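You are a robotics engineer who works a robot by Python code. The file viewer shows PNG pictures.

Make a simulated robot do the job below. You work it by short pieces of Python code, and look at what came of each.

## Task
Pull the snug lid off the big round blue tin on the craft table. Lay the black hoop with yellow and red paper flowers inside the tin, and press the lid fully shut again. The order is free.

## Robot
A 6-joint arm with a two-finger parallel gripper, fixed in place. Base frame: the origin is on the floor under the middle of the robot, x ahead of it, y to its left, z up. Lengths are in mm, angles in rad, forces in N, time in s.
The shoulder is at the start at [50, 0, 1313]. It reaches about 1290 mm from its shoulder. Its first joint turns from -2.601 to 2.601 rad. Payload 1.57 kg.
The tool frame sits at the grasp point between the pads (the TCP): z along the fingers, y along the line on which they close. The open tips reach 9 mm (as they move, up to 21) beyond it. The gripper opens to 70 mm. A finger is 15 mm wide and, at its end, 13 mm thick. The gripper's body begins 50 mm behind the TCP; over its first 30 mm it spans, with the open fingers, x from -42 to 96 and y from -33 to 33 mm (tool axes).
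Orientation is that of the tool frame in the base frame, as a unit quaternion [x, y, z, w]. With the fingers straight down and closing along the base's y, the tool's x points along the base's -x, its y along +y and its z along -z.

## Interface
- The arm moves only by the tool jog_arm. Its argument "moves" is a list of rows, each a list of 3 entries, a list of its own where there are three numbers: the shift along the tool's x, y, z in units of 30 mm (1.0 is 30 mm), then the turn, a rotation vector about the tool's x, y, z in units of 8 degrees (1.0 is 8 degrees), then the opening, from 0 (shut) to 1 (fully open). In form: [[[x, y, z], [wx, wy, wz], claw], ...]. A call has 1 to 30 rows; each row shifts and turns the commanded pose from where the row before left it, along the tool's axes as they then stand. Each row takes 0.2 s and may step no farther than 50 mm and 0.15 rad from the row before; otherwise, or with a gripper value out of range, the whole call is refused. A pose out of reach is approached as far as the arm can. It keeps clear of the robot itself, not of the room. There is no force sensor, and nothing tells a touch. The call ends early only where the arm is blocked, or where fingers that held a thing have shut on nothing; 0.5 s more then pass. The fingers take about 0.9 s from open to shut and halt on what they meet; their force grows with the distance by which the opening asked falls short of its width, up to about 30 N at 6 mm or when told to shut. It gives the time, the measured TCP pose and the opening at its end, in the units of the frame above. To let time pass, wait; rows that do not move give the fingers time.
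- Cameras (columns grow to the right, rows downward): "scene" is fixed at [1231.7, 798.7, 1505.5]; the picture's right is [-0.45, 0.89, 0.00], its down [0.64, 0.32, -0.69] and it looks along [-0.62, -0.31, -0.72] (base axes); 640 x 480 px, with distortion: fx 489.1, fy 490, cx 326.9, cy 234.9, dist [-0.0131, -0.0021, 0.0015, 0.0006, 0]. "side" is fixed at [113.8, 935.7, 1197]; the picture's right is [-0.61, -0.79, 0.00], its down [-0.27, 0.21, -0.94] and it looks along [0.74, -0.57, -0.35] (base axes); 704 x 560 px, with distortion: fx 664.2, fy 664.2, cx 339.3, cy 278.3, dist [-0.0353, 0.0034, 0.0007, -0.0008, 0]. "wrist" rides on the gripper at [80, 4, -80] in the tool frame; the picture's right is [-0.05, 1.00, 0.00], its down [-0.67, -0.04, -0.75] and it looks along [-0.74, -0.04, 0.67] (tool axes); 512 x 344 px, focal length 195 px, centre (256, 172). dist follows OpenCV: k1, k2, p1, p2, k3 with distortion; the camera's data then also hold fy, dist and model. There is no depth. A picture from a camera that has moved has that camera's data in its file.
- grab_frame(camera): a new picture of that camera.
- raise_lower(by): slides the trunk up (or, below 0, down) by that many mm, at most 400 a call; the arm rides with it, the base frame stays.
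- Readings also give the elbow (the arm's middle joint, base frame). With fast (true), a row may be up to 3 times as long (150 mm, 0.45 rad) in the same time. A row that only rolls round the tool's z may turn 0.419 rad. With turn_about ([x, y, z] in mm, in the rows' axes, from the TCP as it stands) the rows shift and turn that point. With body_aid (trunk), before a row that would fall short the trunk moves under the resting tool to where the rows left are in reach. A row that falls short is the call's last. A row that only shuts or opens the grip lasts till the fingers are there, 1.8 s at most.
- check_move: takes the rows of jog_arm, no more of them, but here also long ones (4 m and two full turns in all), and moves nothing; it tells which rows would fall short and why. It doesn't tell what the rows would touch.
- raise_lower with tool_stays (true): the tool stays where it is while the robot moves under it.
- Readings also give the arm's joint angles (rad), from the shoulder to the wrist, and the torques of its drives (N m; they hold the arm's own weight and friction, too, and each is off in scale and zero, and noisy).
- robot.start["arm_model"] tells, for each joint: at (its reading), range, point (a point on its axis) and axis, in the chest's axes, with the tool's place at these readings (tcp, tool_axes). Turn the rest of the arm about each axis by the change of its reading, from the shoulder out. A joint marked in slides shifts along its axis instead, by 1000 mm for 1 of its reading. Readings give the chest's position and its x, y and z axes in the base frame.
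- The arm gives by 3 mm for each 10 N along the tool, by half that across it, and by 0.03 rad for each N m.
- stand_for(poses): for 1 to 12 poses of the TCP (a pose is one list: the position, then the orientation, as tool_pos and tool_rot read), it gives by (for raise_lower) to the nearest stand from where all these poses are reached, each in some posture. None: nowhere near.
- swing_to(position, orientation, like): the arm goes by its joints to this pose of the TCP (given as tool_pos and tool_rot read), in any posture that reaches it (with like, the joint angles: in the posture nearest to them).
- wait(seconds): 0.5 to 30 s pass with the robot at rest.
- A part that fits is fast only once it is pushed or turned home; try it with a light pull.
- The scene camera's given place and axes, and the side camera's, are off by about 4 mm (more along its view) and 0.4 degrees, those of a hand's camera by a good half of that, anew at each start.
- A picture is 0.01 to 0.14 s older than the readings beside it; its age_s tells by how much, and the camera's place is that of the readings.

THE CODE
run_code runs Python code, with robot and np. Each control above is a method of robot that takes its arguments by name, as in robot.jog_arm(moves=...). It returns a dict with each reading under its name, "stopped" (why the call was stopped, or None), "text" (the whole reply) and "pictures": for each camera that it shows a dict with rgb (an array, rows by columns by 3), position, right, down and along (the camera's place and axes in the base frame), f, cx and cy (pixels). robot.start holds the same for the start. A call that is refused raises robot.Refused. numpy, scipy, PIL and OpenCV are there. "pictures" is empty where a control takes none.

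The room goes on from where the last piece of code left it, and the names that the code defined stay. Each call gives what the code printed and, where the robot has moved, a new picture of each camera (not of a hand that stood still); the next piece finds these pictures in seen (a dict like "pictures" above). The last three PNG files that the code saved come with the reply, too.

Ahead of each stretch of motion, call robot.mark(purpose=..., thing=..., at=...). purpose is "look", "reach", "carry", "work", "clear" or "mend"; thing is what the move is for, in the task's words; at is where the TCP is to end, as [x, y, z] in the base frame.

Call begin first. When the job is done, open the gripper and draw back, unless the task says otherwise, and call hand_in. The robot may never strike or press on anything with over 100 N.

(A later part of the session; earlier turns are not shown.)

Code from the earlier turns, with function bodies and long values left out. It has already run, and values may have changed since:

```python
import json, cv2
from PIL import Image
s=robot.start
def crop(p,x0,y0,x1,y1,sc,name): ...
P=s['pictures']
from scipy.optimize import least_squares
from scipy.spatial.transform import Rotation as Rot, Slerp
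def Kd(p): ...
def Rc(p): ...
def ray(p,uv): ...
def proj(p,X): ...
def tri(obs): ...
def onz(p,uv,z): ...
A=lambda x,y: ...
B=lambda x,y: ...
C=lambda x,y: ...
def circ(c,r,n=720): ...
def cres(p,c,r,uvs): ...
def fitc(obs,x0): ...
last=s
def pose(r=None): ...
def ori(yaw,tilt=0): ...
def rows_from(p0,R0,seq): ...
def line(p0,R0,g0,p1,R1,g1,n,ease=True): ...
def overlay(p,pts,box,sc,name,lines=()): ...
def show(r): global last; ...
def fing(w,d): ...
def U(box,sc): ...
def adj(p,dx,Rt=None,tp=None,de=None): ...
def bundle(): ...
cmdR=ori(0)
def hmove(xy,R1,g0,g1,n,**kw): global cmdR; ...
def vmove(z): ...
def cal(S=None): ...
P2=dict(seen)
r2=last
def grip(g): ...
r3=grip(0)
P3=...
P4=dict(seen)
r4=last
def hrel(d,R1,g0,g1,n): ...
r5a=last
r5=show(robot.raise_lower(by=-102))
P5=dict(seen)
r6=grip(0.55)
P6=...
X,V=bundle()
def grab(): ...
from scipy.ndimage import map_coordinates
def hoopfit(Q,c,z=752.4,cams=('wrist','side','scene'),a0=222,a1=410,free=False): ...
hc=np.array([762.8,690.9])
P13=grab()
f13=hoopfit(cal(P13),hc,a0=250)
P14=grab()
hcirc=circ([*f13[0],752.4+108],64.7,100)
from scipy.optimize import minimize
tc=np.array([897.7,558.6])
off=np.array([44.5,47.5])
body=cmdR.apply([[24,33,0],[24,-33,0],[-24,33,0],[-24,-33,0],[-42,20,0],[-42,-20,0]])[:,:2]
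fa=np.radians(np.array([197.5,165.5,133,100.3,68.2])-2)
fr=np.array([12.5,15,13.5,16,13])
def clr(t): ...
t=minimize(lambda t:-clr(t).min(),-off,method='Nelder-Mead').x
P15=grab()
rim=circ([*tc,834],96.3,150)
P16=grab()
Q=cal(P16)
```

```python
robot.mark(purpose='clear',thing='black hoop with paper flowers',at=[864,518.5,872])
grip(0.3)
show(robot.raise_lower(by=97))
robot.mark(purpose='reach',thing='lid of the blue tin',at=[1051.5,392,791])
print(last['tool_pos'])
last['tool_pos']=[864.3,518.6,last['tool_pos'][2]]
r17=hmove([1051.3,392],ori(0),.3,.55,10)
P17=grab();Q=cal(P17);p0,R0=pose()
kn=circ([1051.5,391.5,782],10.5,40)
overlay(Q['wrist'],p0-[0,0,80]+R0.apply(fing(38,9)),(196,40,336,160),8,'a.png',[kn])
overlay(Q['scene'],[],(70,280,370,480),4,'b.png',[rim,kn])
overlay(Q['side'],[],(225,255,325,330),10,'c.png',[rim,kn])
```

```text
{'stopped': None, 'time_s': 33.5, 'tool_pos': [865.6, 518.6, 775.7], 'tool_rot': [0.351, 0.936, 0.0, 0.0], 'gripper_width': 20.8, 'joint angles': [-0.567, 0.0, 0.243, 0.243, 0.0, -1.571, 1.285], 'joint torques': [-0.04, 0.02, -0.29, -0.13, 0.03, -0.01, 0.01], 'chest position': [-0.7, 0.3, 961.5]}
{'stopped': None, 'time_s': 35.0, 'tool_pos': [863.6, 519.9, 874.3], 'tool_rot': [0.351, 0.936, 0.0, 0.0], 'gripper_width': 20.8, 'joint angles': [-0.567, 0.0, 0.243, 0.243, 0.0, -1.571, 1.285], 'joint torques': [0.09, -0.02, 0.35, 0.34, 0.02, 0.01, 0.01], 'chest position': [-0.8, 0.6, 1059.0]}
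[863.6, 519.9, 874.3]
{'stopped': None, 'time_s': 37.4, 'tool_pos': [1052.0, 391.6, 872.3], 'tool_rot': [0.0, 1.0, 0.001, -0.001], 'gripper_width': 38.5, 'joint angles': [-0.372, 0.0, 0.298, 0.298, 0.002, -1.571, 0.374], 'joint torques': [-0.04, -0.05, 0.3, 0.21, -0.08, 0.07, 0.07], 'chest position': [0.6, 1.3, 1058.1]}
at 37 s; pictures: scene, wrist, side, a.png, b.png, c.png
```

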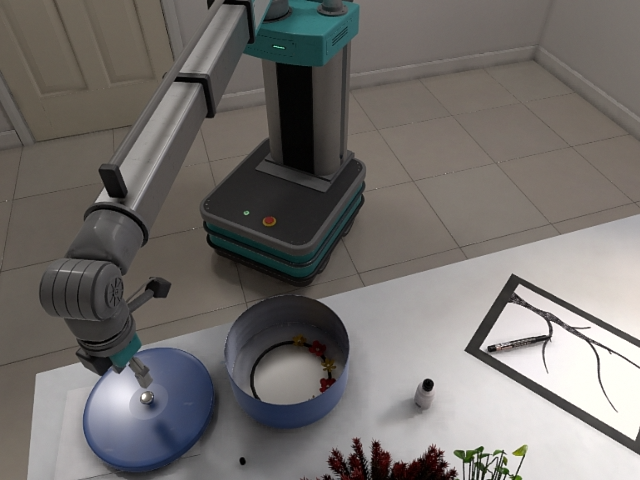

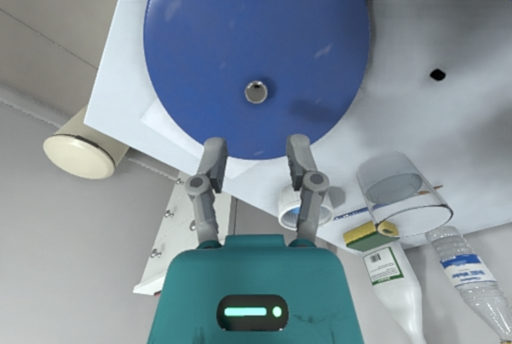

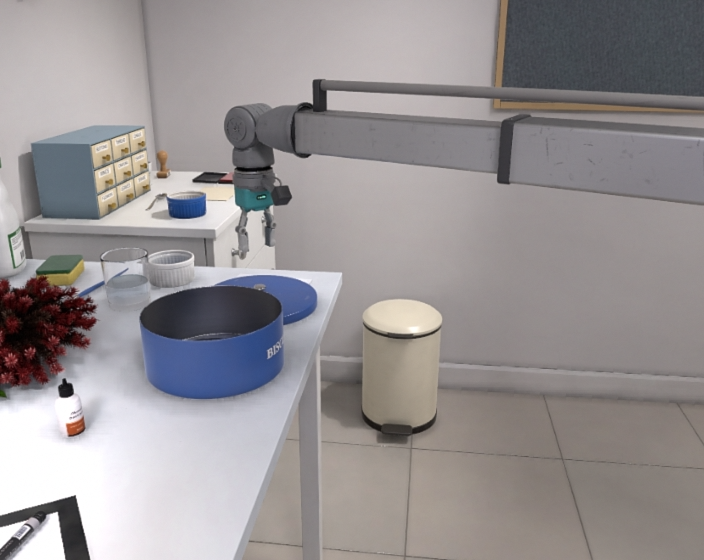

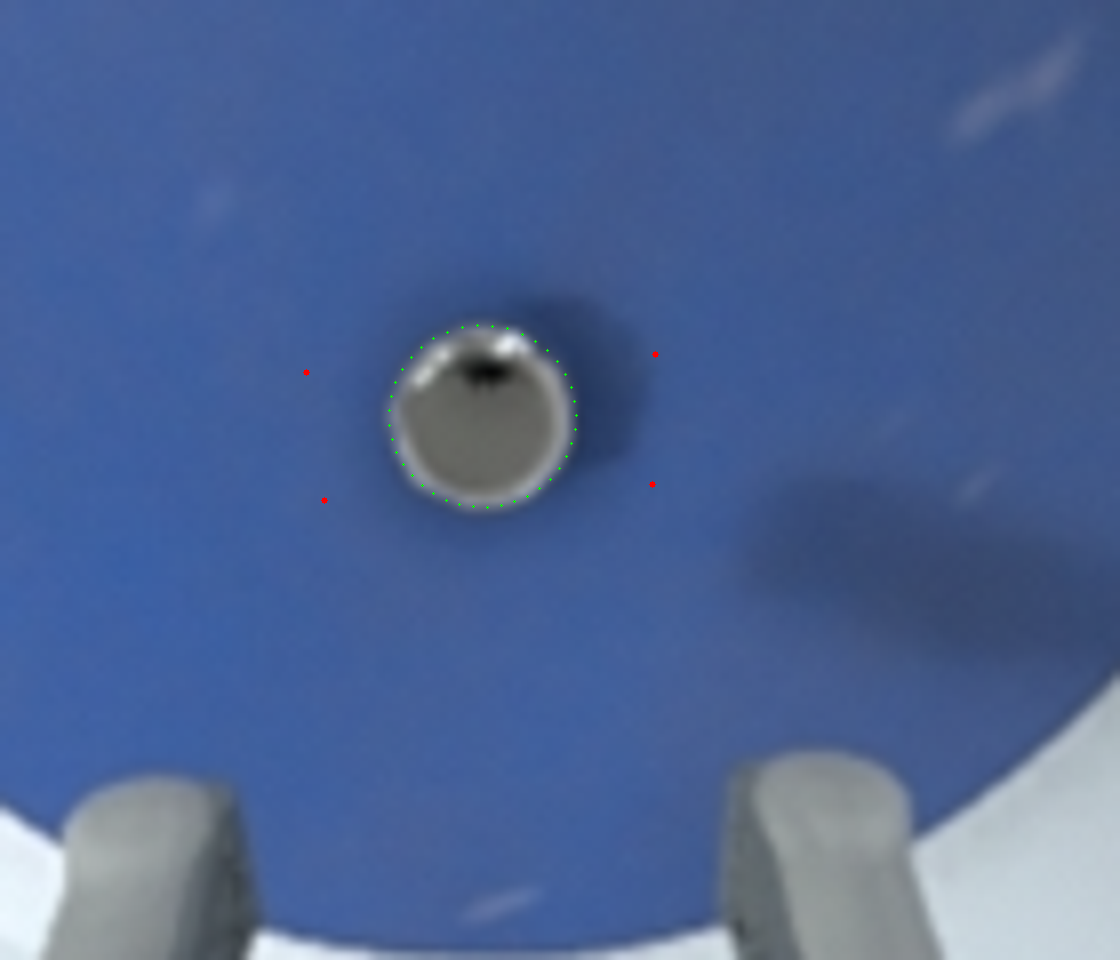

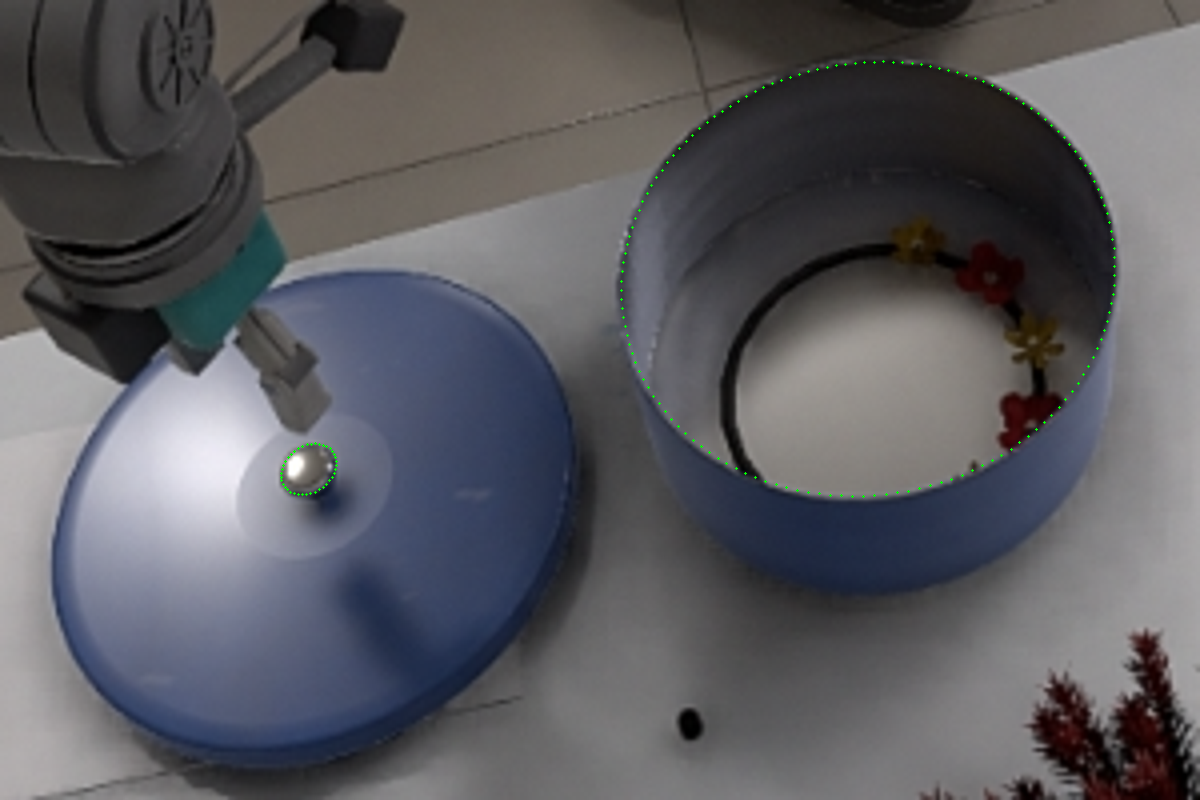

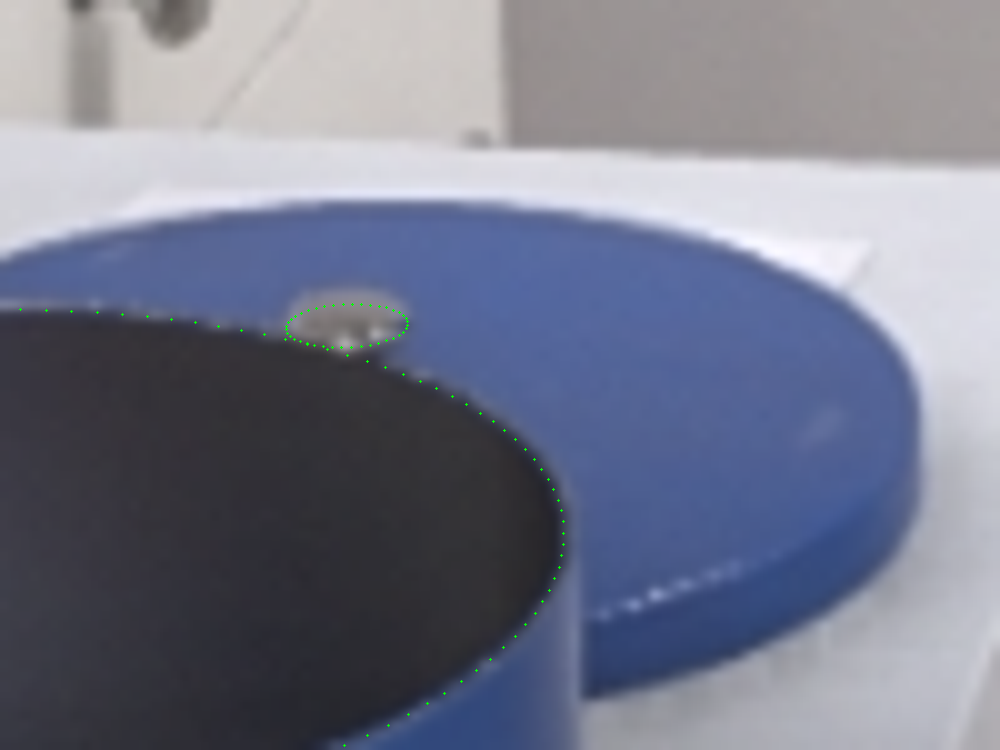

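```python
def lidedge(p):
    im=p['rgb'].astype(float);L=im[...,0]*.5+im[...,1]*.5;bl=(im[...,2]-im[...,0])/(im.sum(2)+20)
    c=np.array([258,70]);out=[]
    for a in np.radians(np.arange(-20,201,2.)):
        rr=np.arange(100,200,.1);uv=c+np.outer(rr,[np.cos(a),np.sin(a)])
        b=map_coordinates(bl,[uv[:,1],uv[:,0]],order=1);l=map_coordinates(L,[uv[:,1],uv[:,0]],order=1)
        m=np.where(b>.16)[0]
        if not len(m): continue
        i=m[-1]
        if i<60 or i>940 or uv[i,1]<4 or (uv[i,1]>170 and(188<uv[i,0]<236 or 280<uv[i,0]<330)): continue
        lo,hi=l[i-45:i-30].mean(),l[i+30:i+45].mean()
        if hi-lo<30 or l[i+25:i+55].std()>8 or b[i-50:i-25].min()<.15: continue
        j=i-30+np.argmax(l[i-30:i+30]>(lo+hi)/2);out.append(uv[j])
    return np.array(out)
# wrist camera in the tool frame
q=adj(P['wrist'],X['wrist']);ps,Rs=pose(s)
WT=dict(q);WT['position']=Rs.inv().apply(q['position']-ps)
for k in('right','down','along'):WT[k]=Rs.inv().apply(q[k])
r18=show(robot.raise_lower(by=-80.5))
P18=grab()
def knobshift(pa,pb):
    g=lambda p:cv2.resize(cv2.cvtColor(p['rgb'],cv2.COLOR_RGB2GRAY)[120:185,225:290],None,fx=8,fy=8,interpolation=cv2.INTER_CUBIC)
    a=g(pa)[120:400,120:400];m=cv2.matchTemplate(g(pb),a,cv2.TM_CCOEFF_NORMED);_,v,_,loc=cv2.minMaxLoc(m)
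    return (np.array(loc)-120)/8,round(v,2)
ks=knobshift(P2['wrist'],P18['wrist']);print(ks,knobshift(P6['wrist'],P18['wrist']))
if np.linalg.norm(ks[0])<4 and ks[1]>.6:
    r19=grip(0);P19=grab()
    if 17<last['gripper_width']<23:
        robot.mark(purpose='carry',thing='lid of the blue tin',at=[897.5,558.5,875])
        r20=show(robot.raise_lower(by=102));P20=grab()
```

```text
{'stopped': None, 'time_s': 38.8, 'tool_pos': [1053.2, 393.3, 792.2], 'tool_rot': [0.001, 1.0, 0.001, 0.0], 'gripper_width': 38.5, 'joint angles': [-0.374, 0.0, 0.298, 0.298, 0.002, -1.571, 0.377], 'joint torques': [0.05, -0.01, 0.12, 0.07, 0.02, -0.01, 0.0], 'chest position': [0.2, -0.7, 978.4]}
(array([-1.125, -1.625]), 0.87) (array([-1.625, -1.5  ]), 0.96)
{'stopped': None, 'time_s': 39.8, 'tool_pos': [1052.0, 391.9, 791.5], 'tool_rot': [0.001, 1.0, 0.001, 0.0], 'gripper_width': 20.0, 'joint angles': [-0.374, 0.0, 0.298, 0.298, 0.002, -1.571, 0.377], 'joint torques': [-0.02, -0.05, 0.25, 0.38, 0.04, 0.02, 0.01], 'chest position': [0.3, -0.7, 978.4]}
{'stopped': None, 'time_s': 41.5, 'tool_pos': [1053.1, 391.9, 892.9], 'tool_rot': [0.001, 1.0, 0.001, 0.0], 'gripper_width': 20.0, 'joint angles': [-0.372, 0.0, 0.298, 0.298, 0.002, -1.571, 0.375], 'joint torques': [-0.03, 0.0, -0.04, -0.09, 0.01, -0.07, 0.01], 'chest position': [1.5, 0.8, 1080.9]}
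at 42 s; pictures: scene, wrist, side
```

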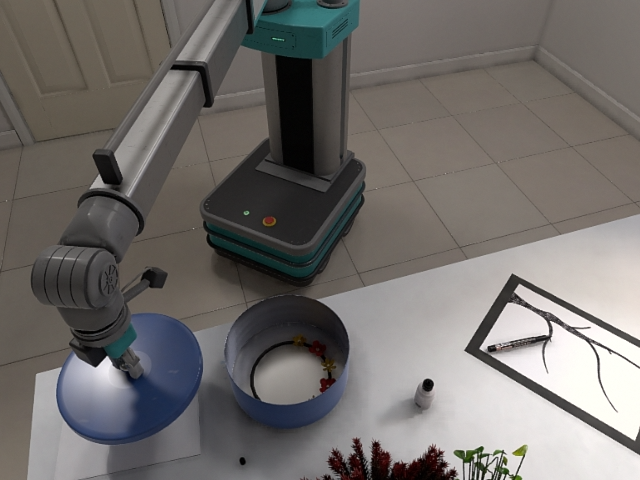

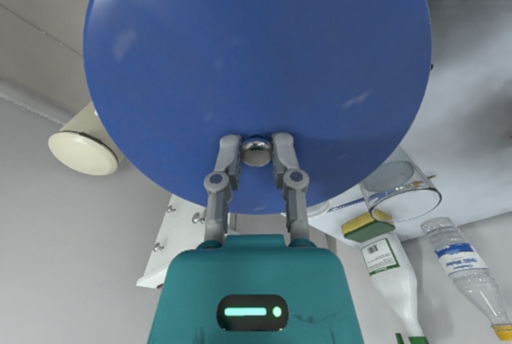

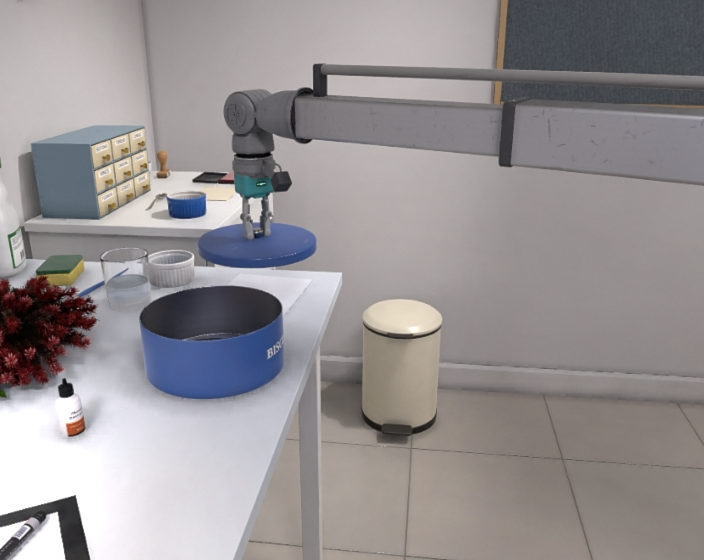

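```python
def cres3(p,Y,uvs):
    q=proj(p,Y);d=q[None]-uvs[:,None];i=(d**2).sum(2).argmin(1);t=q[(i+1)%len(q)]-q[i-1];t/=np.linalg.norm(t,axis=1)[:,None];e=d[np.arange(len(i)),i]
    return e[:,0]*t[:,1]-e[:,1]*t[:,0]
def tm(pa,pb,c,h):
    g=lambda p:cv2.resize(p['rgb'][c[1]-h[1]-8:c[1]+h[1]+8,c[0]-h[0]-8:c[0]+h[0]+8,0].astype(np.float32),None,fx=8,fy=8,interpolation=cv2.INTER_CUBIC)
    m=cv2.matchTemplate(g(pb),g(pa)[64:-64,64:-64],cv2.TM_CCOEFF_NORMED);_,v,_,loc=cv2.minMaxLoc(m)
    return (np.array(loc)-64)/8,v
def onzt(uv,z): return onz(WT,uv,z)
e3=lidedge(P3['wrist'])
b=least_squares(lambda x:cres3(WT,circ(x,98.9),e3),[0,0,26],loss='soft_l1',f_scale=.3);L0=b.x;print('ref',L0,b.fun.std(),len(e3))
marks=[((126,47),(18,20),L0[2]-2),((355,103),(17,12),L0[2]-2.2),((257,157),(13,11),L0[2]-17)]
def lidpose(p):
    e=lidedge(p);ms=[]
    for c,h,z in marks:
        d,v=tm(P3['wrist'],p,c,h);ms.append((onzt(c,z),np.array(c)+d))
    T=lambda x,Y:Rot.from_rotvec(x[3:]).apply(Y-L0)+L0+x[:3]
    f=lambda x:np.r_[cres3(WT,T(x,circ(L0,98.9)),e)*.5,np.concatenate([proj(WT,T(x,Y))[0]-u for Y,u in ms])]
    r=least_squares(f,np.zeros(6),loss='soft_l1',f_scale=.3,x_scale=[1,1,1,.01,.01,.01])
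    return r.x[:3].round(2),np.degrees(r.x[3:]).round(2),r.fun.std().round(2),len(e)
for n,PP in dict(P2=P2,P3=P3,P4=P4,P5=P5,P6=P6,P18=P18,P19=P19,P20=P20).items(): print(n,lidpose(PP['wrist']))
if 'wrist' in r5a['pictures']: print('5a',lidpose(r5a['pictures']['wrist']))
Image.fromarray(np.dstack([P4['wrist']['rgb'][...,0],P20['wrist']['rgb'][...,0],P20['wrist']['rgb'][...,0]])[:240,70:450]).resize((1140,720),Image.BICUBIC).save('a.png')
```

```text
ref [-0.04727403  0.59552257 25.98026952] 0.12930951035535024 76
P2 (array([-0.17,  0.23, -0.98]), array([-0.01, -0.03, -0.06]), np.float64(0.08), 71)
P3 (array([ 0.02, -0.05, -0.01]), array([-0.06, -0.04, -0.02]), np.float64(0.06), 76)
P4 (array([-0.  , -0.03,  0.05]), array([-0.03,  0.02, -0.  ]), np.float64(0.05), 62)
P5 (array([-0.21, -0.21, -0.34]), array([-0.12, -1.1 ,  0.27]), np.float64(0.1), 71)
P6 (array([ 0.14,  0.28, -1.26]), array([-0.1 , -1.28,  0.26]), np.float64(0.14), 73)
P18 (array([ 1.6 , -0.72, -1.4 ]), array([ 0.16, -1.19,  0.05]), np.float64(0.16), 74)
P19 (array([ 1.33, -0.28, -1.01]), array([ 0.11, -1.12,  0.05]), np.float64(0.1), 74)
P20 (array([ 1.35, -0.21, -0.98]), array([ 0.12, -1.09, -0.01]), np.float64(0.1), 75)
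at 42 s; pictures: a.png
```

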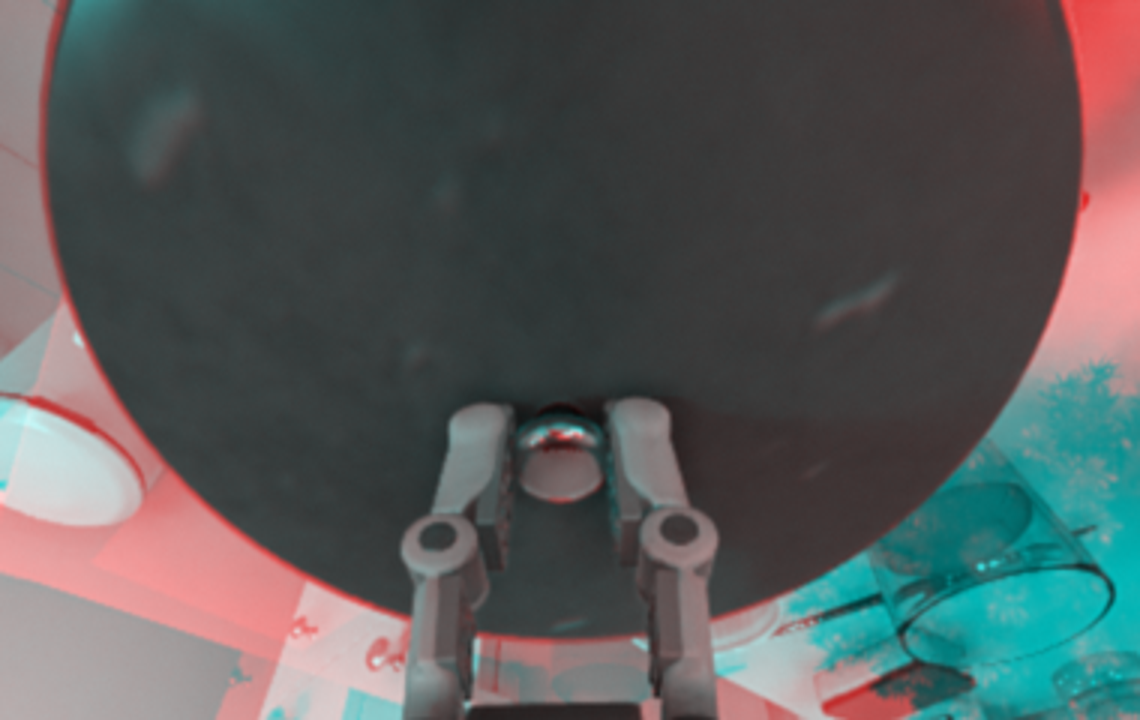

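```python
d,w,_,_=lidpose(P20['wrist'])
Rref=Rot.from_quat([0,1,-0.0015,-0.0003]);pref=np.array([896.9,558.6,893.5])
Rn=Rref*Rot.from_rotvec(np.radians([w[0],w[1],0])).inv()
pn=pref+Rref.apply(L0)-Rn.apply(L0+d);print(pn,Rn.as_quat())
last['tool_pos']=[1052.5,392.1,last['tool_pos'][2]]
r21=hmove(pn[:2],Rn,0,0,10)
P21=grab();print(lidpose(P21['wrist']))
def comp(a,b,box,sc,name):
    x0,y0,x1,y1=box;g=lambda p:p['rgb'][y0:y1,x0:x1].mean(2).astype(np.uint8)
    Image.fromarray(np.dstack([g(a),g(b),g(b)])).resize(((x1-x0)*sc,(y1-y0)*sc),Image.BICUBIC).save(name)
comp(P4['side'],P21['side'],(125,240,300,410),6,'a.png')
comp(P4['scene'],P21['scene'],(205,270,365,435),6,'b.png')
```

```text
[898.72472833 558.7546367  892.48826878] [ 0.00001458  0.99995176 -0.00045275 -0.00981187]
{'stopped': None, 'time_s': 44.0, 'tool_pos': [898.9, 559.4, 892.6], 'tool_rot': [0.002, 1.0, -0.001, -0.009], 'gripper_width': 20.0, 'joint angles': [-0.581, 0.0, 0.271, 0.271, 0.007, -1.587, 0.585], 'joint torques': [-0.04, -0.01, 0.0, 0.1, 0.11, -0.13, 0.02], 'chest position': [1.4, 0.8, 1080.8]}
(array([ 1.34, -0.09, -0.95]), array([ 0.22, -1.05, -0.12]), np.float64(0.07), 63)
at 44 s; pictures: scene, wrist, side, a.png, b.png
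```

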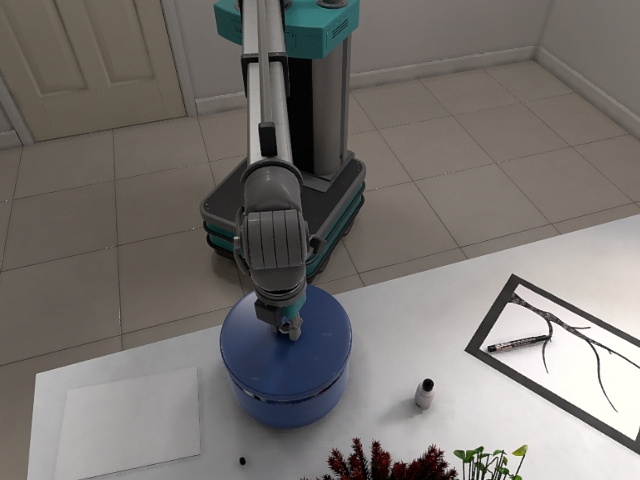

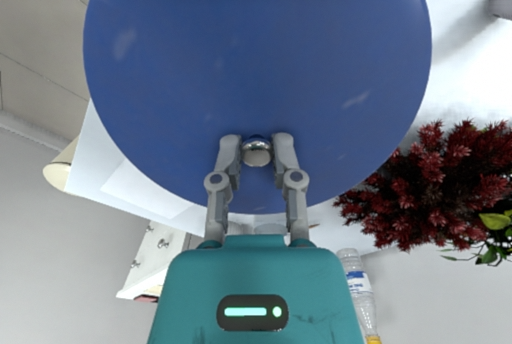

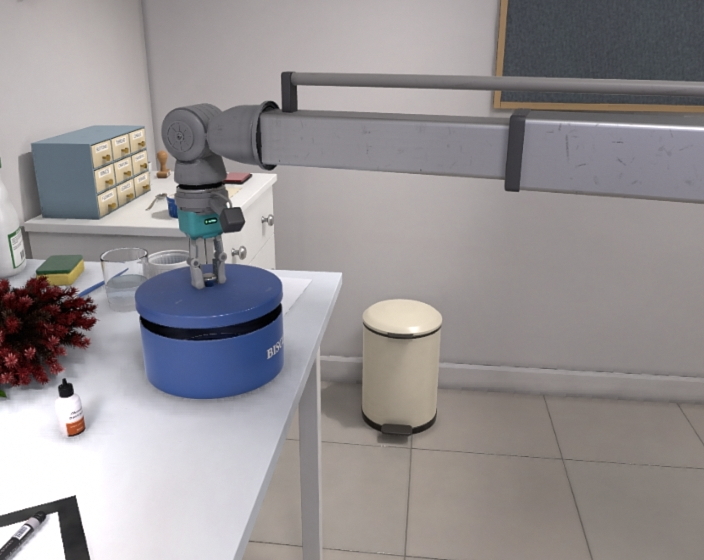

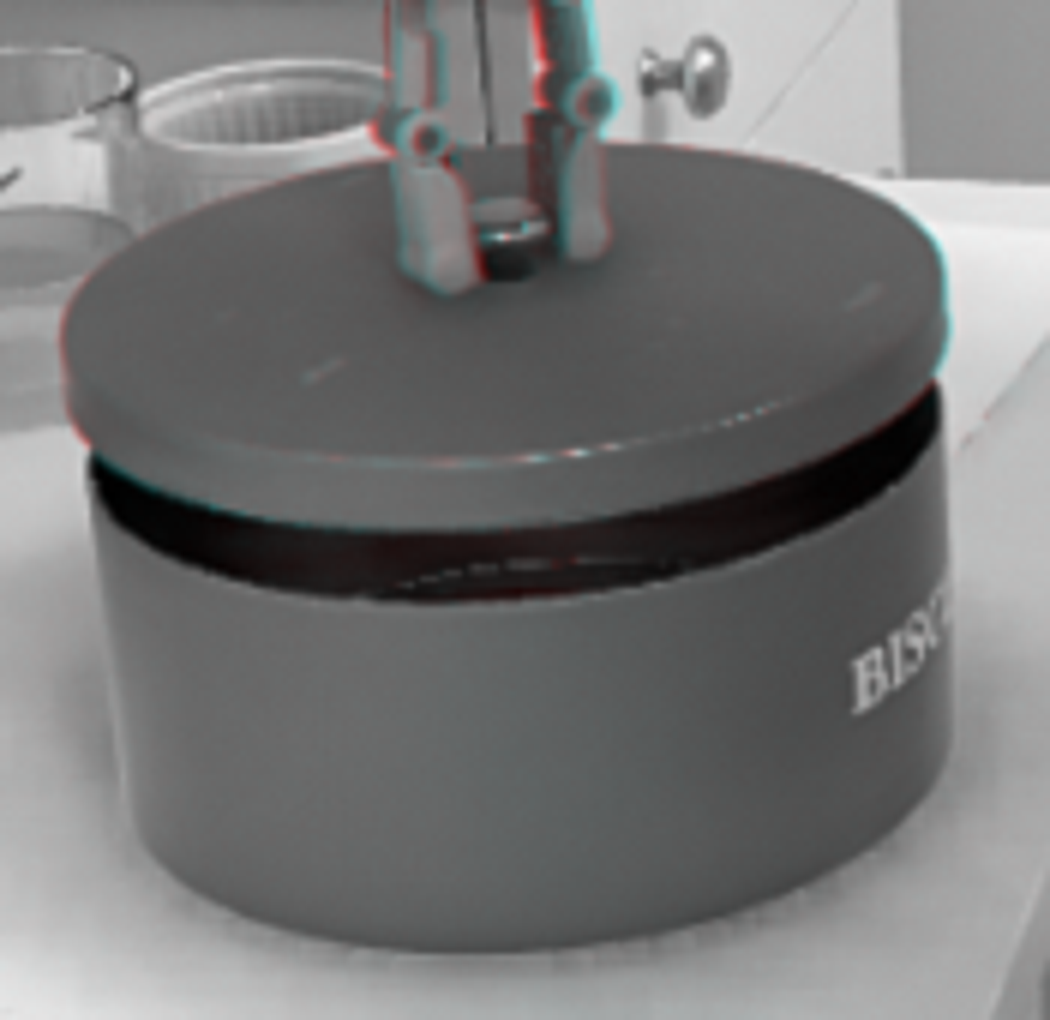

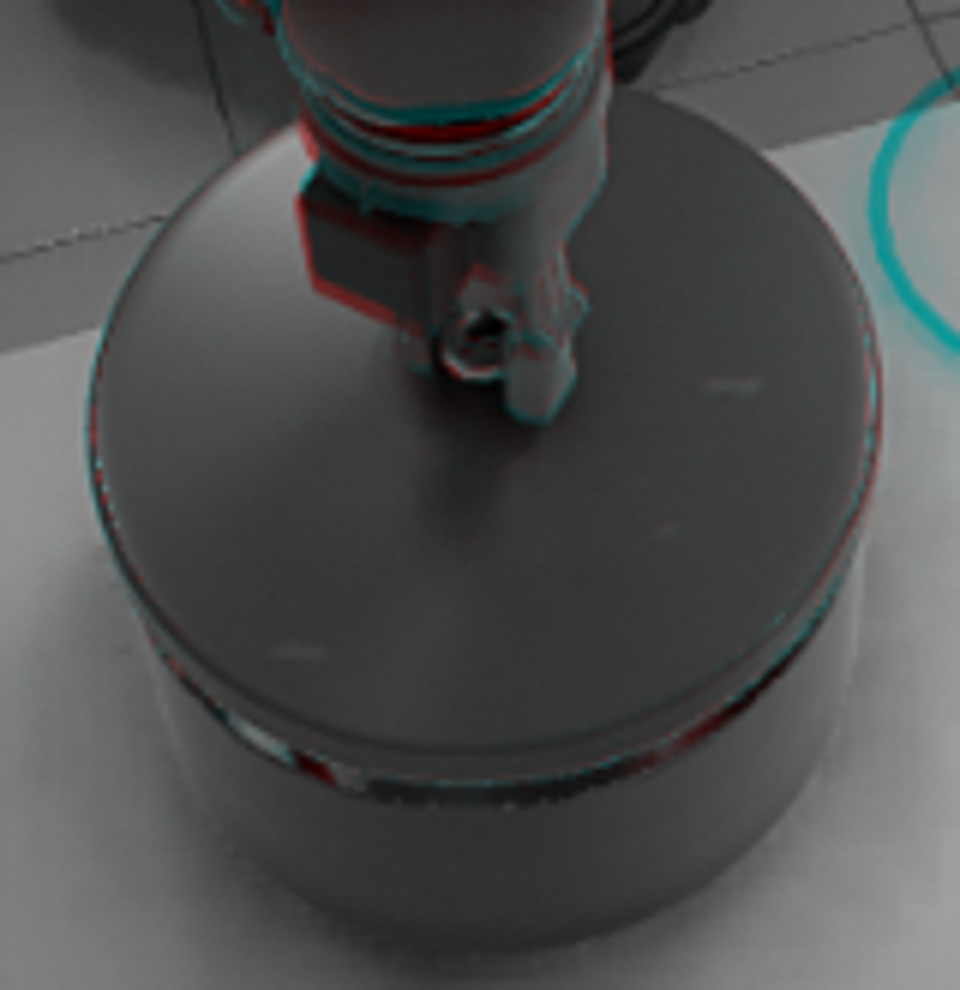

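```python
def edgeshift(pa,pb,cam,Y):
    q=proj(cam,Y);out=[]
    ga,gb=[(p['rgb'].astype(float)/255)**2.2 for p in(pa,pb)]
    for i in range(len(q)):
        t=q[(i+1)%len(q)]-q[i-1];t/=np.linalg.norm(t);n=np.array([t[1],-t[0]])
        def prof(g,s0):
            ss=np.arange(-3,3.01,.25)+s0;uv=q[i]+ss[:,None,None]*n+np.array([-1,0,1])[None,:,None]*t
            return np.concatenate([np.diff(map_coordinates(g[...,c],[uv[...,1],uv[...,0]],order=1).mean(1)) for c in(0,2)])
        a=prof(ga,0)
        if abs(a[:24].sum())<.04 and abs(a[24:].sum())<.08: continue
        S=np.arange(-2.5,2.5,.05);cc=[(lambda b:a@b/np.linalg.norm(a)/(np.linalg.norm(b)+1e-9))(prof(gb,s0)) for s0 in S]
        if max(cc)>.93: out.append((Y[i],n,S[np.argmax(cc)]))
    return out
def liddiff(Pa,Pb,z):
    c=np.array([897.5,558.7,z]);obs=[]
    for k,v in(('side','sd'),('scene','sc')):
        for Y in(circ(c,98.9,90),circ(c-[0,0,15],98.9,90)):
            ang=np.degrees(np.arctan2(Y[:,1]-c[1],Y[:,0]-c[0]));cd=V[v]['position'][:2]-c[:2];cd/=np.linalg.norm(cd)
            for y,n,sft in edgeshift(Pa[k],Pb[k],V[v],Y):
                near=(y[:2]-c[:2])@cd>8
                if near==(y[2]<z-1) and not(k=='scene' and (y[:2]-c[:2])@cd>45): obs.append((V[v],y,n,sft))
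    f=lambda x:np.array([(proj(p,Rot.from_rotvec([x[3],x[4],0]).apply(y-c)+c+x[:3])[0]-proj(p,y)[0])@n-sft for p,y,n,sft in obs])
    r=least_squares(f,np.zeros(5),loss='soft_l1',f_scale=.1,x_scale=[1,1,1,.01,.01])
    return r.x[:3].round(2),np.degrees(r.x[3:]).round(2),r.fun.std().round(2),len(obs)
print(liddiff(P4,P21,835.5+32))
print(liddiff(P,P3,835.5))
```

```text
(array([0.19, 0.98, 0.22]), array([-0.12, -0.06]), np.float64(0.11), 116)
(array([ 0.01, -0.05, -0.  ]), array([-0.02,  0.02]), np.float64(0.04), 99)
at 44 s; pictures: none, as the robot has not moved
```

```python
robot.mark(purpose='work',thing='lid of the blue tin',at=[898.7,558.4,857])
r22=hrel(np.array([-.2,-1.0]),cmdR,0,0,1)
P22=grab();dd=liddiff(P4,P22,867.5);print(dd)
if np.linalg.norm(dd[0][:2])<1.3:
    r23=show(robot.raise_lower(by=-37))
    print(r23['text'])
    P23=grab();print(liddiff(P3,P23,835.5),lidpose(P23['wrist']))
    comp(P3['side'],P23['side'],(125,200,300,410),5,'a.png')
    comp(P3['scene'],P23['scene'],(205,270,365,435),6,'b.png')
```

```text
{'stopped': None, 'time_s': 44.6, 'tool_pos': [898.8, 558.3, 894.3], 'tool_rot': [0.002, 1.0, -0.001, -0.009], 'gripper_width': 20.0, 'joint angles': [-0.581, 0.0, 0.269, 0.269, 0.009, -1.587, 0.585], 'joint torques': [0.12, -0.02, 0.12, 0.18, -0.02, -0.08, 0.01], 'chest position': [-0.3, 0.1, 1081.0]}
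(array([-0.37, -0.03,  0.95]), array([-0.19, -0.1 ]), np.float64(0.13), 125)
{'stopped': None, 'time_s': 45.6, 'tool_pos': [898.2, 558.1, 860.8], 'tool_rot': [0.001, 1.0, 0.001, -0.007], 'gripper_width': 20.0, 'joint angles': [-0.581, 0.0, 0.271, 0.271, 0.007, -1.585, 0.585], 'joint torques': [-0.37, 0.0, -2.92, -2.68, 0.0, -0.47, 0.01], 'chest position': [-1.6, -1.4, 1043.3]}
time_s: 45.6
tool_pos: [898.2, 558.1, 860.8]
tool_rot: [0.001, 1.0, 0.001, -0.007]
gripper_width: 20.0
joint angles: [-0.581, 0.0, 0.271, 0.271, 0.007, -1.585, 0.585]
joint torques: [-0.37, 0.0, -2.92, -2.68, 0.0, -0.47, 0.01]
elbow: [816.9, 503.2, 1043.5]
trunk travel left (down, up): [-538.0, 432.0]
chest position: [-1.6, -1.4, 1043.3]
chest axes: [[1.0, 0.0, 0.0019], [0.0, 1.0, 0.0012], [-0.0019, -0.0012, 1.0]]
(array([-0.38, -0.27,  0.03]), array([-0.  ,  0.06]), np.float64(0.08), 99) (array([ 1.38, -0.09, -1.79]), array([ 0.16, -0.76, -0.12]), np.float64(0.07), 79)
at 46 s; pictures: scene, wrist, side, a.png, b.png
```

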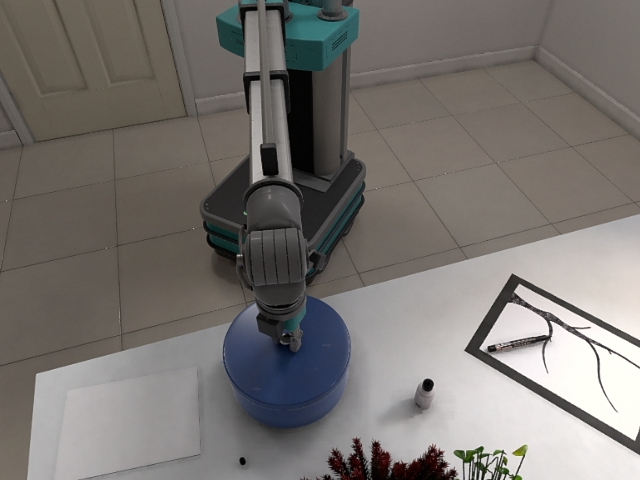

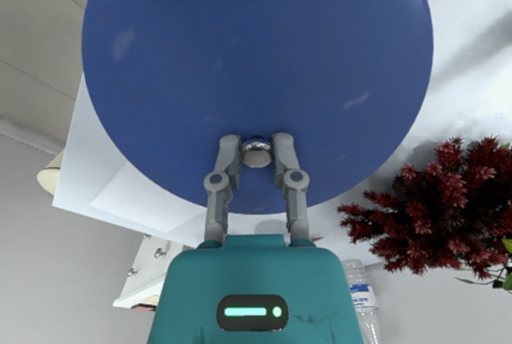

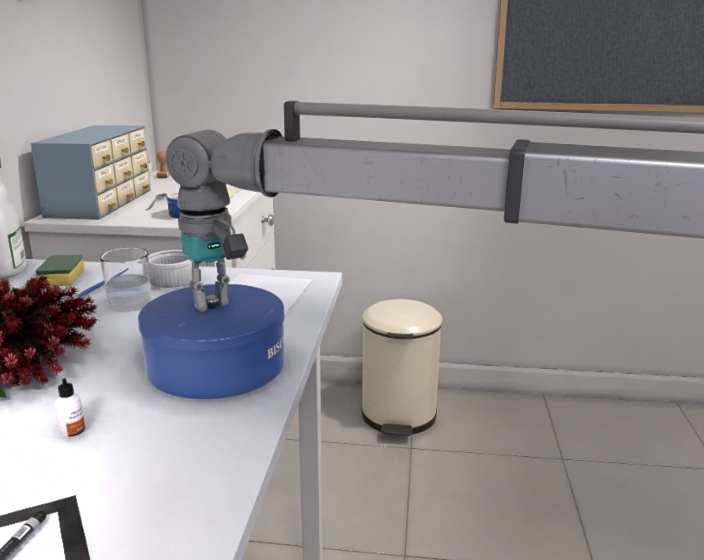

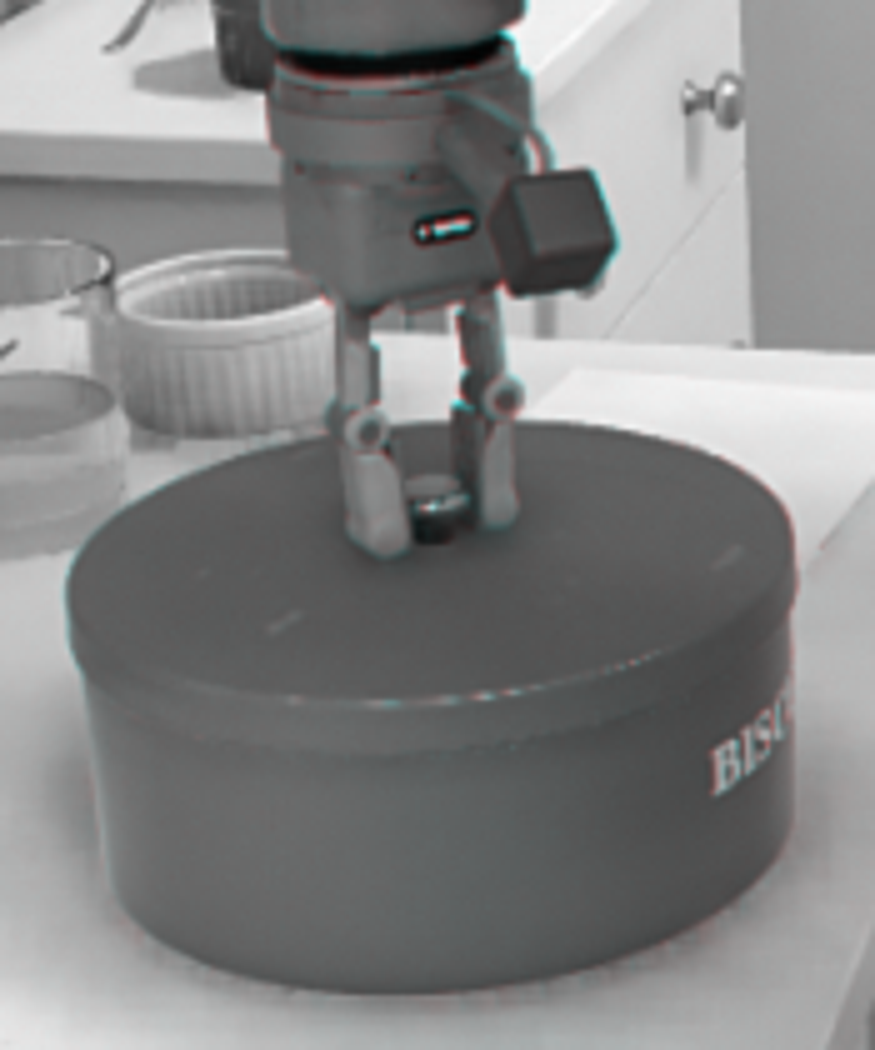

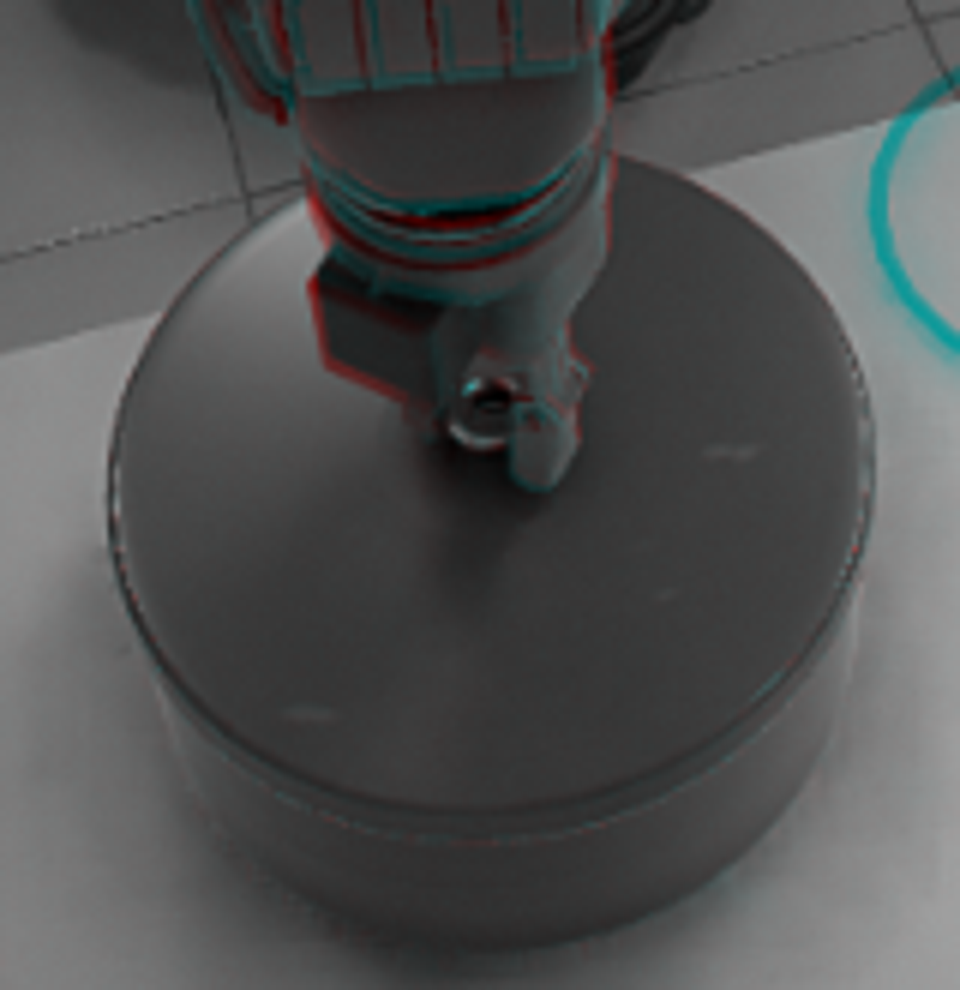

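```python
for n,r in dict(r2=r2,r3=r3,r4=r4,r5a=r5a,r5=r5,r6=r6,r20=r20,r21=r21,r22=r22,r23=r23).items(): print(n,r['chest axes'][2],r['chest position'][2],r['tool_pos'][2])
print('tin shift at opening',tm(P3['side'],P4['side'],(273,350),(8,10)),'now',tm(P3['side'],P23['side'],(273,350),(8,10)))
robot.mark(purpose='work',thing='lid of the blue tin',at=[898.7,558.4,861.5])
r24=show(robot.raise_lower(by=4.3));print(r24['chest axes'][2])
P24=grab();print(liddiff(P3,P24,835.5),lidpose(P24['wrist']))
for n,PP in dict(P23=P23,P24=P24).items(): print(n,'collar',tm(P3['side'],PP['side'],(518,145),(16,14)),'post',tm(P3['side'],PP['side'],(293,106),(12,12)))
```

```text
r2 [0.0001, 0.0001, 1.0] 1046.9 860.4
r3 [0.0001, 0.0001, 1.0] 1048.8 861.5
r4 [0.0004, 0.0002, 1.0] 1081.0 893.5
r5a [0.0003, 0.0, 1.0] 1080.5 893.5
r5 [0.0001, 0.0, 1.0] 979.3 793.4
r6 [0.0002, 0.0001, 1.0] 978.0 791.4
r20 [0.0005, 0.0001, 1.0] 1080.9 892.9
r21 [0.0004, 0.0001, 1.0] 1080.8 892.6
r22 [0.0003, 0.0002, 1.0] 1081.0 894.3
r23 [-0.0019, -0.0012, 1.0] 1043.3 860.8
tin shift at opening (array([0., 0.]), 0.9990165829658508) now (array([0.375, 0.125]), 0.9780099987983704)
{'stopped': None, 'time_s': 46.1, 'tool_pos': [898.5, 558.3, 860.8], 'tool_rot': [0.001, 1.0, 0.001, -0.008], 'gripper_width': 20.0, 'joint angles': [-0.581, 0.0, 0.269, 0.269, 0.009, -1.583, 0.585], 'joint torques': [-0.24, -0.02, -0.15, -0.3, -0.16, -0.19, 0.03], 'chest position': [-0.7, 0.9, 1046.6]}
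[0.0004, 0.0002, 1.0]
(array([-0.32, -0.22,  0.06]), array([-0.01,  0.05]), np.float64(0.07), 98) (array([ 1.36, -0.07, -1.78]), array([ 0.16, -0.82, -0.12]), np.float64(0.06), 76)
P23 collar (array([-0.125,  2.375]), 0.9967419505119324) post (array([-0.875,  1.5  ]), 0.9982205629348755)
P24 collar (array([-1.25,  1.5 ]), 0.9951922297477722) post (array([-1.25,  1.25]), 0.9969925880432129)
at 46 s; pictures: scene, wrist, side
```

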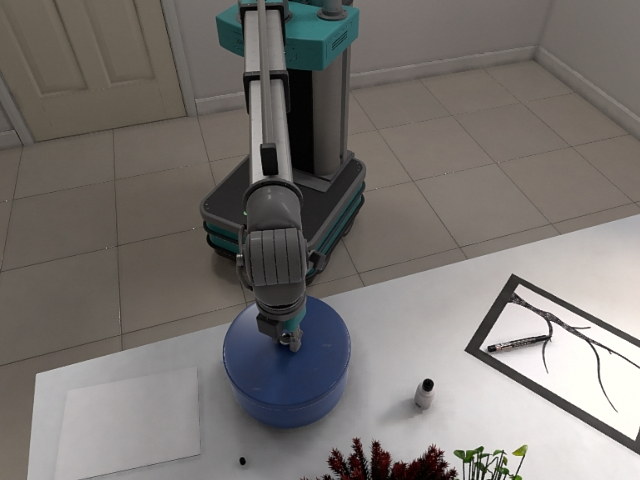

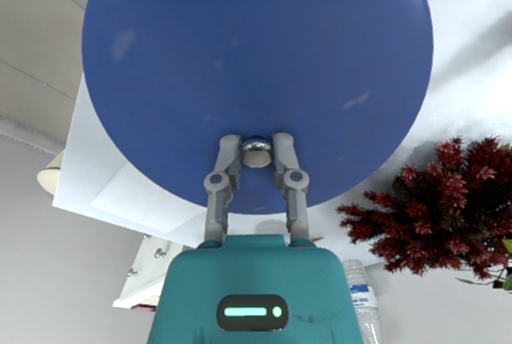

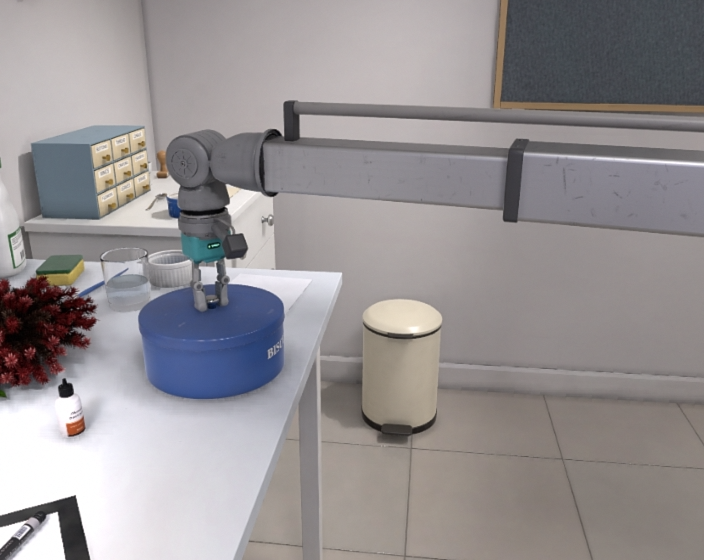

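```python
r25=show(robot.raise_lower(by=0.6));print(r25['chest axes'][2])
P25=grab();print(liddiff(P3,P25,835.5),lidpose(P25['wrist']))
print('tin',tm(P24['side'],P25['side'],(273,350),(8,10)),'collar',tm(P24['side'],P25['side'],(518,145),(16,14)))
```

```text
{'stopped': None, 'time_s': 46.7, 'tool_pos': [899.1, 559.3, 861.4], 'tool_rot': [0.002, 1.0, -0.001, -0.008], 'gripper_width': 20.0, 'joint angles': [-0.581, 0.0, 0.269, 0.269, 0.007, -1.587, 0.585], 'joint torques': [-0.15, -0.02, -0.47, -0.48, 0.07, 0.0, 0.0], 'chest position': [1.0, 1.2, 1047.9]}
[0.0004, 0.0002, 1.0]
(array([-0.18, -0.17,  1.69]), array([-0.12,  0.11]), np.float64(0.12), 94) (array([ 1.34, -0.07, -1.76]), array([ 0.17, -0.84, -0.12]), np.float64(0.07), 78)
tin (array([-0.125,  0.   ]), 0.9950178861618042) collar (array([-0.375, -1.75 ]), 0.99592125415802)
at 47 s; pictures: scene, wrist, side
```

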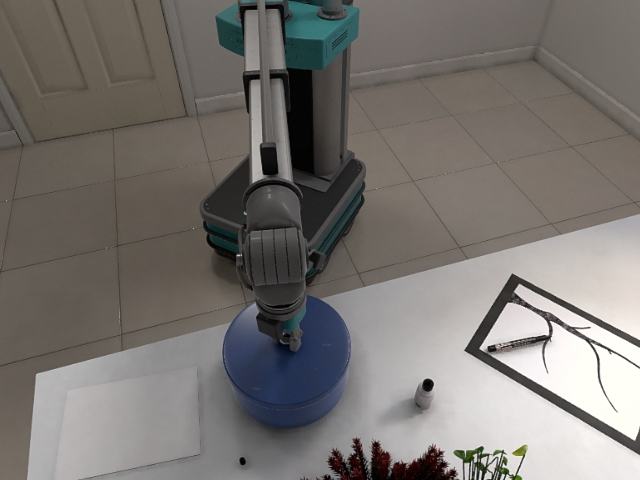

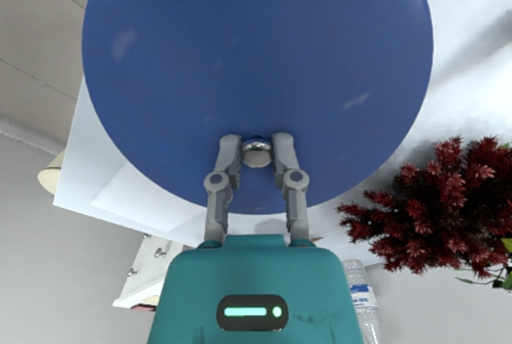

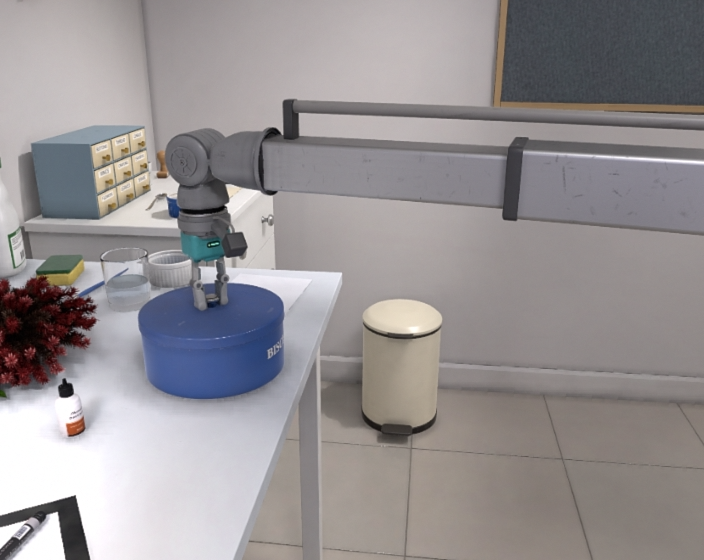

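```python
robot.mark(purpose='mend',thing='lid of the blue tin',at=[898.7,558.4,878])
r26=show(robot.raise_lower(by=17))
P26=grab();dd=liddiff(P25,P26,850) if False else None
print(lidpose(P26['wrist']),'tin',tm(P24['side'],P26['side'],(273,350),(8,10)))
robot.mark(purpose='work',thing='lid of the blue tin',at=[898.7,558.4,852])
r27=show(robot.raise_lower(by=-(17+1.66+8.5)));print(r27['chest axes'][2])
r28=show(robot.wait(seconds=0.6));print(r28['chest axes'][2])
P28=grab();print(liddiff(P3,P28,835.5),lidpose(P28['wrist']))
print('collar',tm(P25['side'],P28['side'],(518,145),(16,14)))
crop(P26['side'],125,240,300,410,5,'a.png');crop(P28['side'],125,240,300,410,5,'b.png')
```

```text
{'stopped': None, 'time_s': 47.4, 'tool_pos': [899.9, 558.3, 879.7], 'tool_rot': [0.002, 1.0, -0.001, -0.008], 'gripper_width': 20.0, 'joint angles': [-0.581, 0.0, 0.271, 0.271, 0.009, -1.587, 0.583], 'joint torques': [0.09, -0.02, 0.25, 0.18, 0.03, -0.02, 0.01], 'chest position': [0.9, -0.5, 1065.5]}
(array([ 1.35, -0.04, -1.74]), array([ 0.19, -0.8 , -0.11]), np.float64(0.06), 67) tin (array([-0.125,  0.   ]), 0.9951569437980652)
{'stopped': 'the arm was blocked; the commanded pose is now the measured one', 'time_s': 48.6, 'tool_pos': [897.1, 558.1, 859.2], 'tool_rot': [0.002, 1.0, 0.0, -0.005], 'gripper_width': 20.0, 'joint angles': [-0.581, 0.0, 0.271, 0.271, 0.007, -1.583, 0.585], 'joint torques': [0.59, -0.05, -0.09, -0.09, -0.1, 0.28, 0.0], 'chest position': [-4.0, -2.3, 1040.7]}
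[-0.0039, -0.0023, 1.0]
{'stopped': None, 'time_s': 49.2, 'tool_pos': [897.1, 558.1, 859.2], 'tool_rot': [0.002, 1.0, 0.0, -0.005], 'gripper_width': 20.0, 'joint angles': [-0.581, 0.0, 0.271, 0.271, 0.007, -1.583, 0.585], 'joint torques': [0.6, -0.02, 1.58, 1.49, -0.18, 0.36, 0.02], 'chest position': [-4.1, -2.4, 1040.5]}
[-0.0041, -0.0023, 1.0]
(array([-1.14, -0.72, -0.13]), array([-0.02, -0.15]), np.float64(0.11), 98) (array([ 1.39, -0.07, -2.09]), array([ 0.22, -0.52, -0.16]), np.float64(0.06), 77)
collar (array([3.125, 4.   ]), 0.994137167930603)
at 49 s; pictures: scene, wrist, side, a.png, b.png
```

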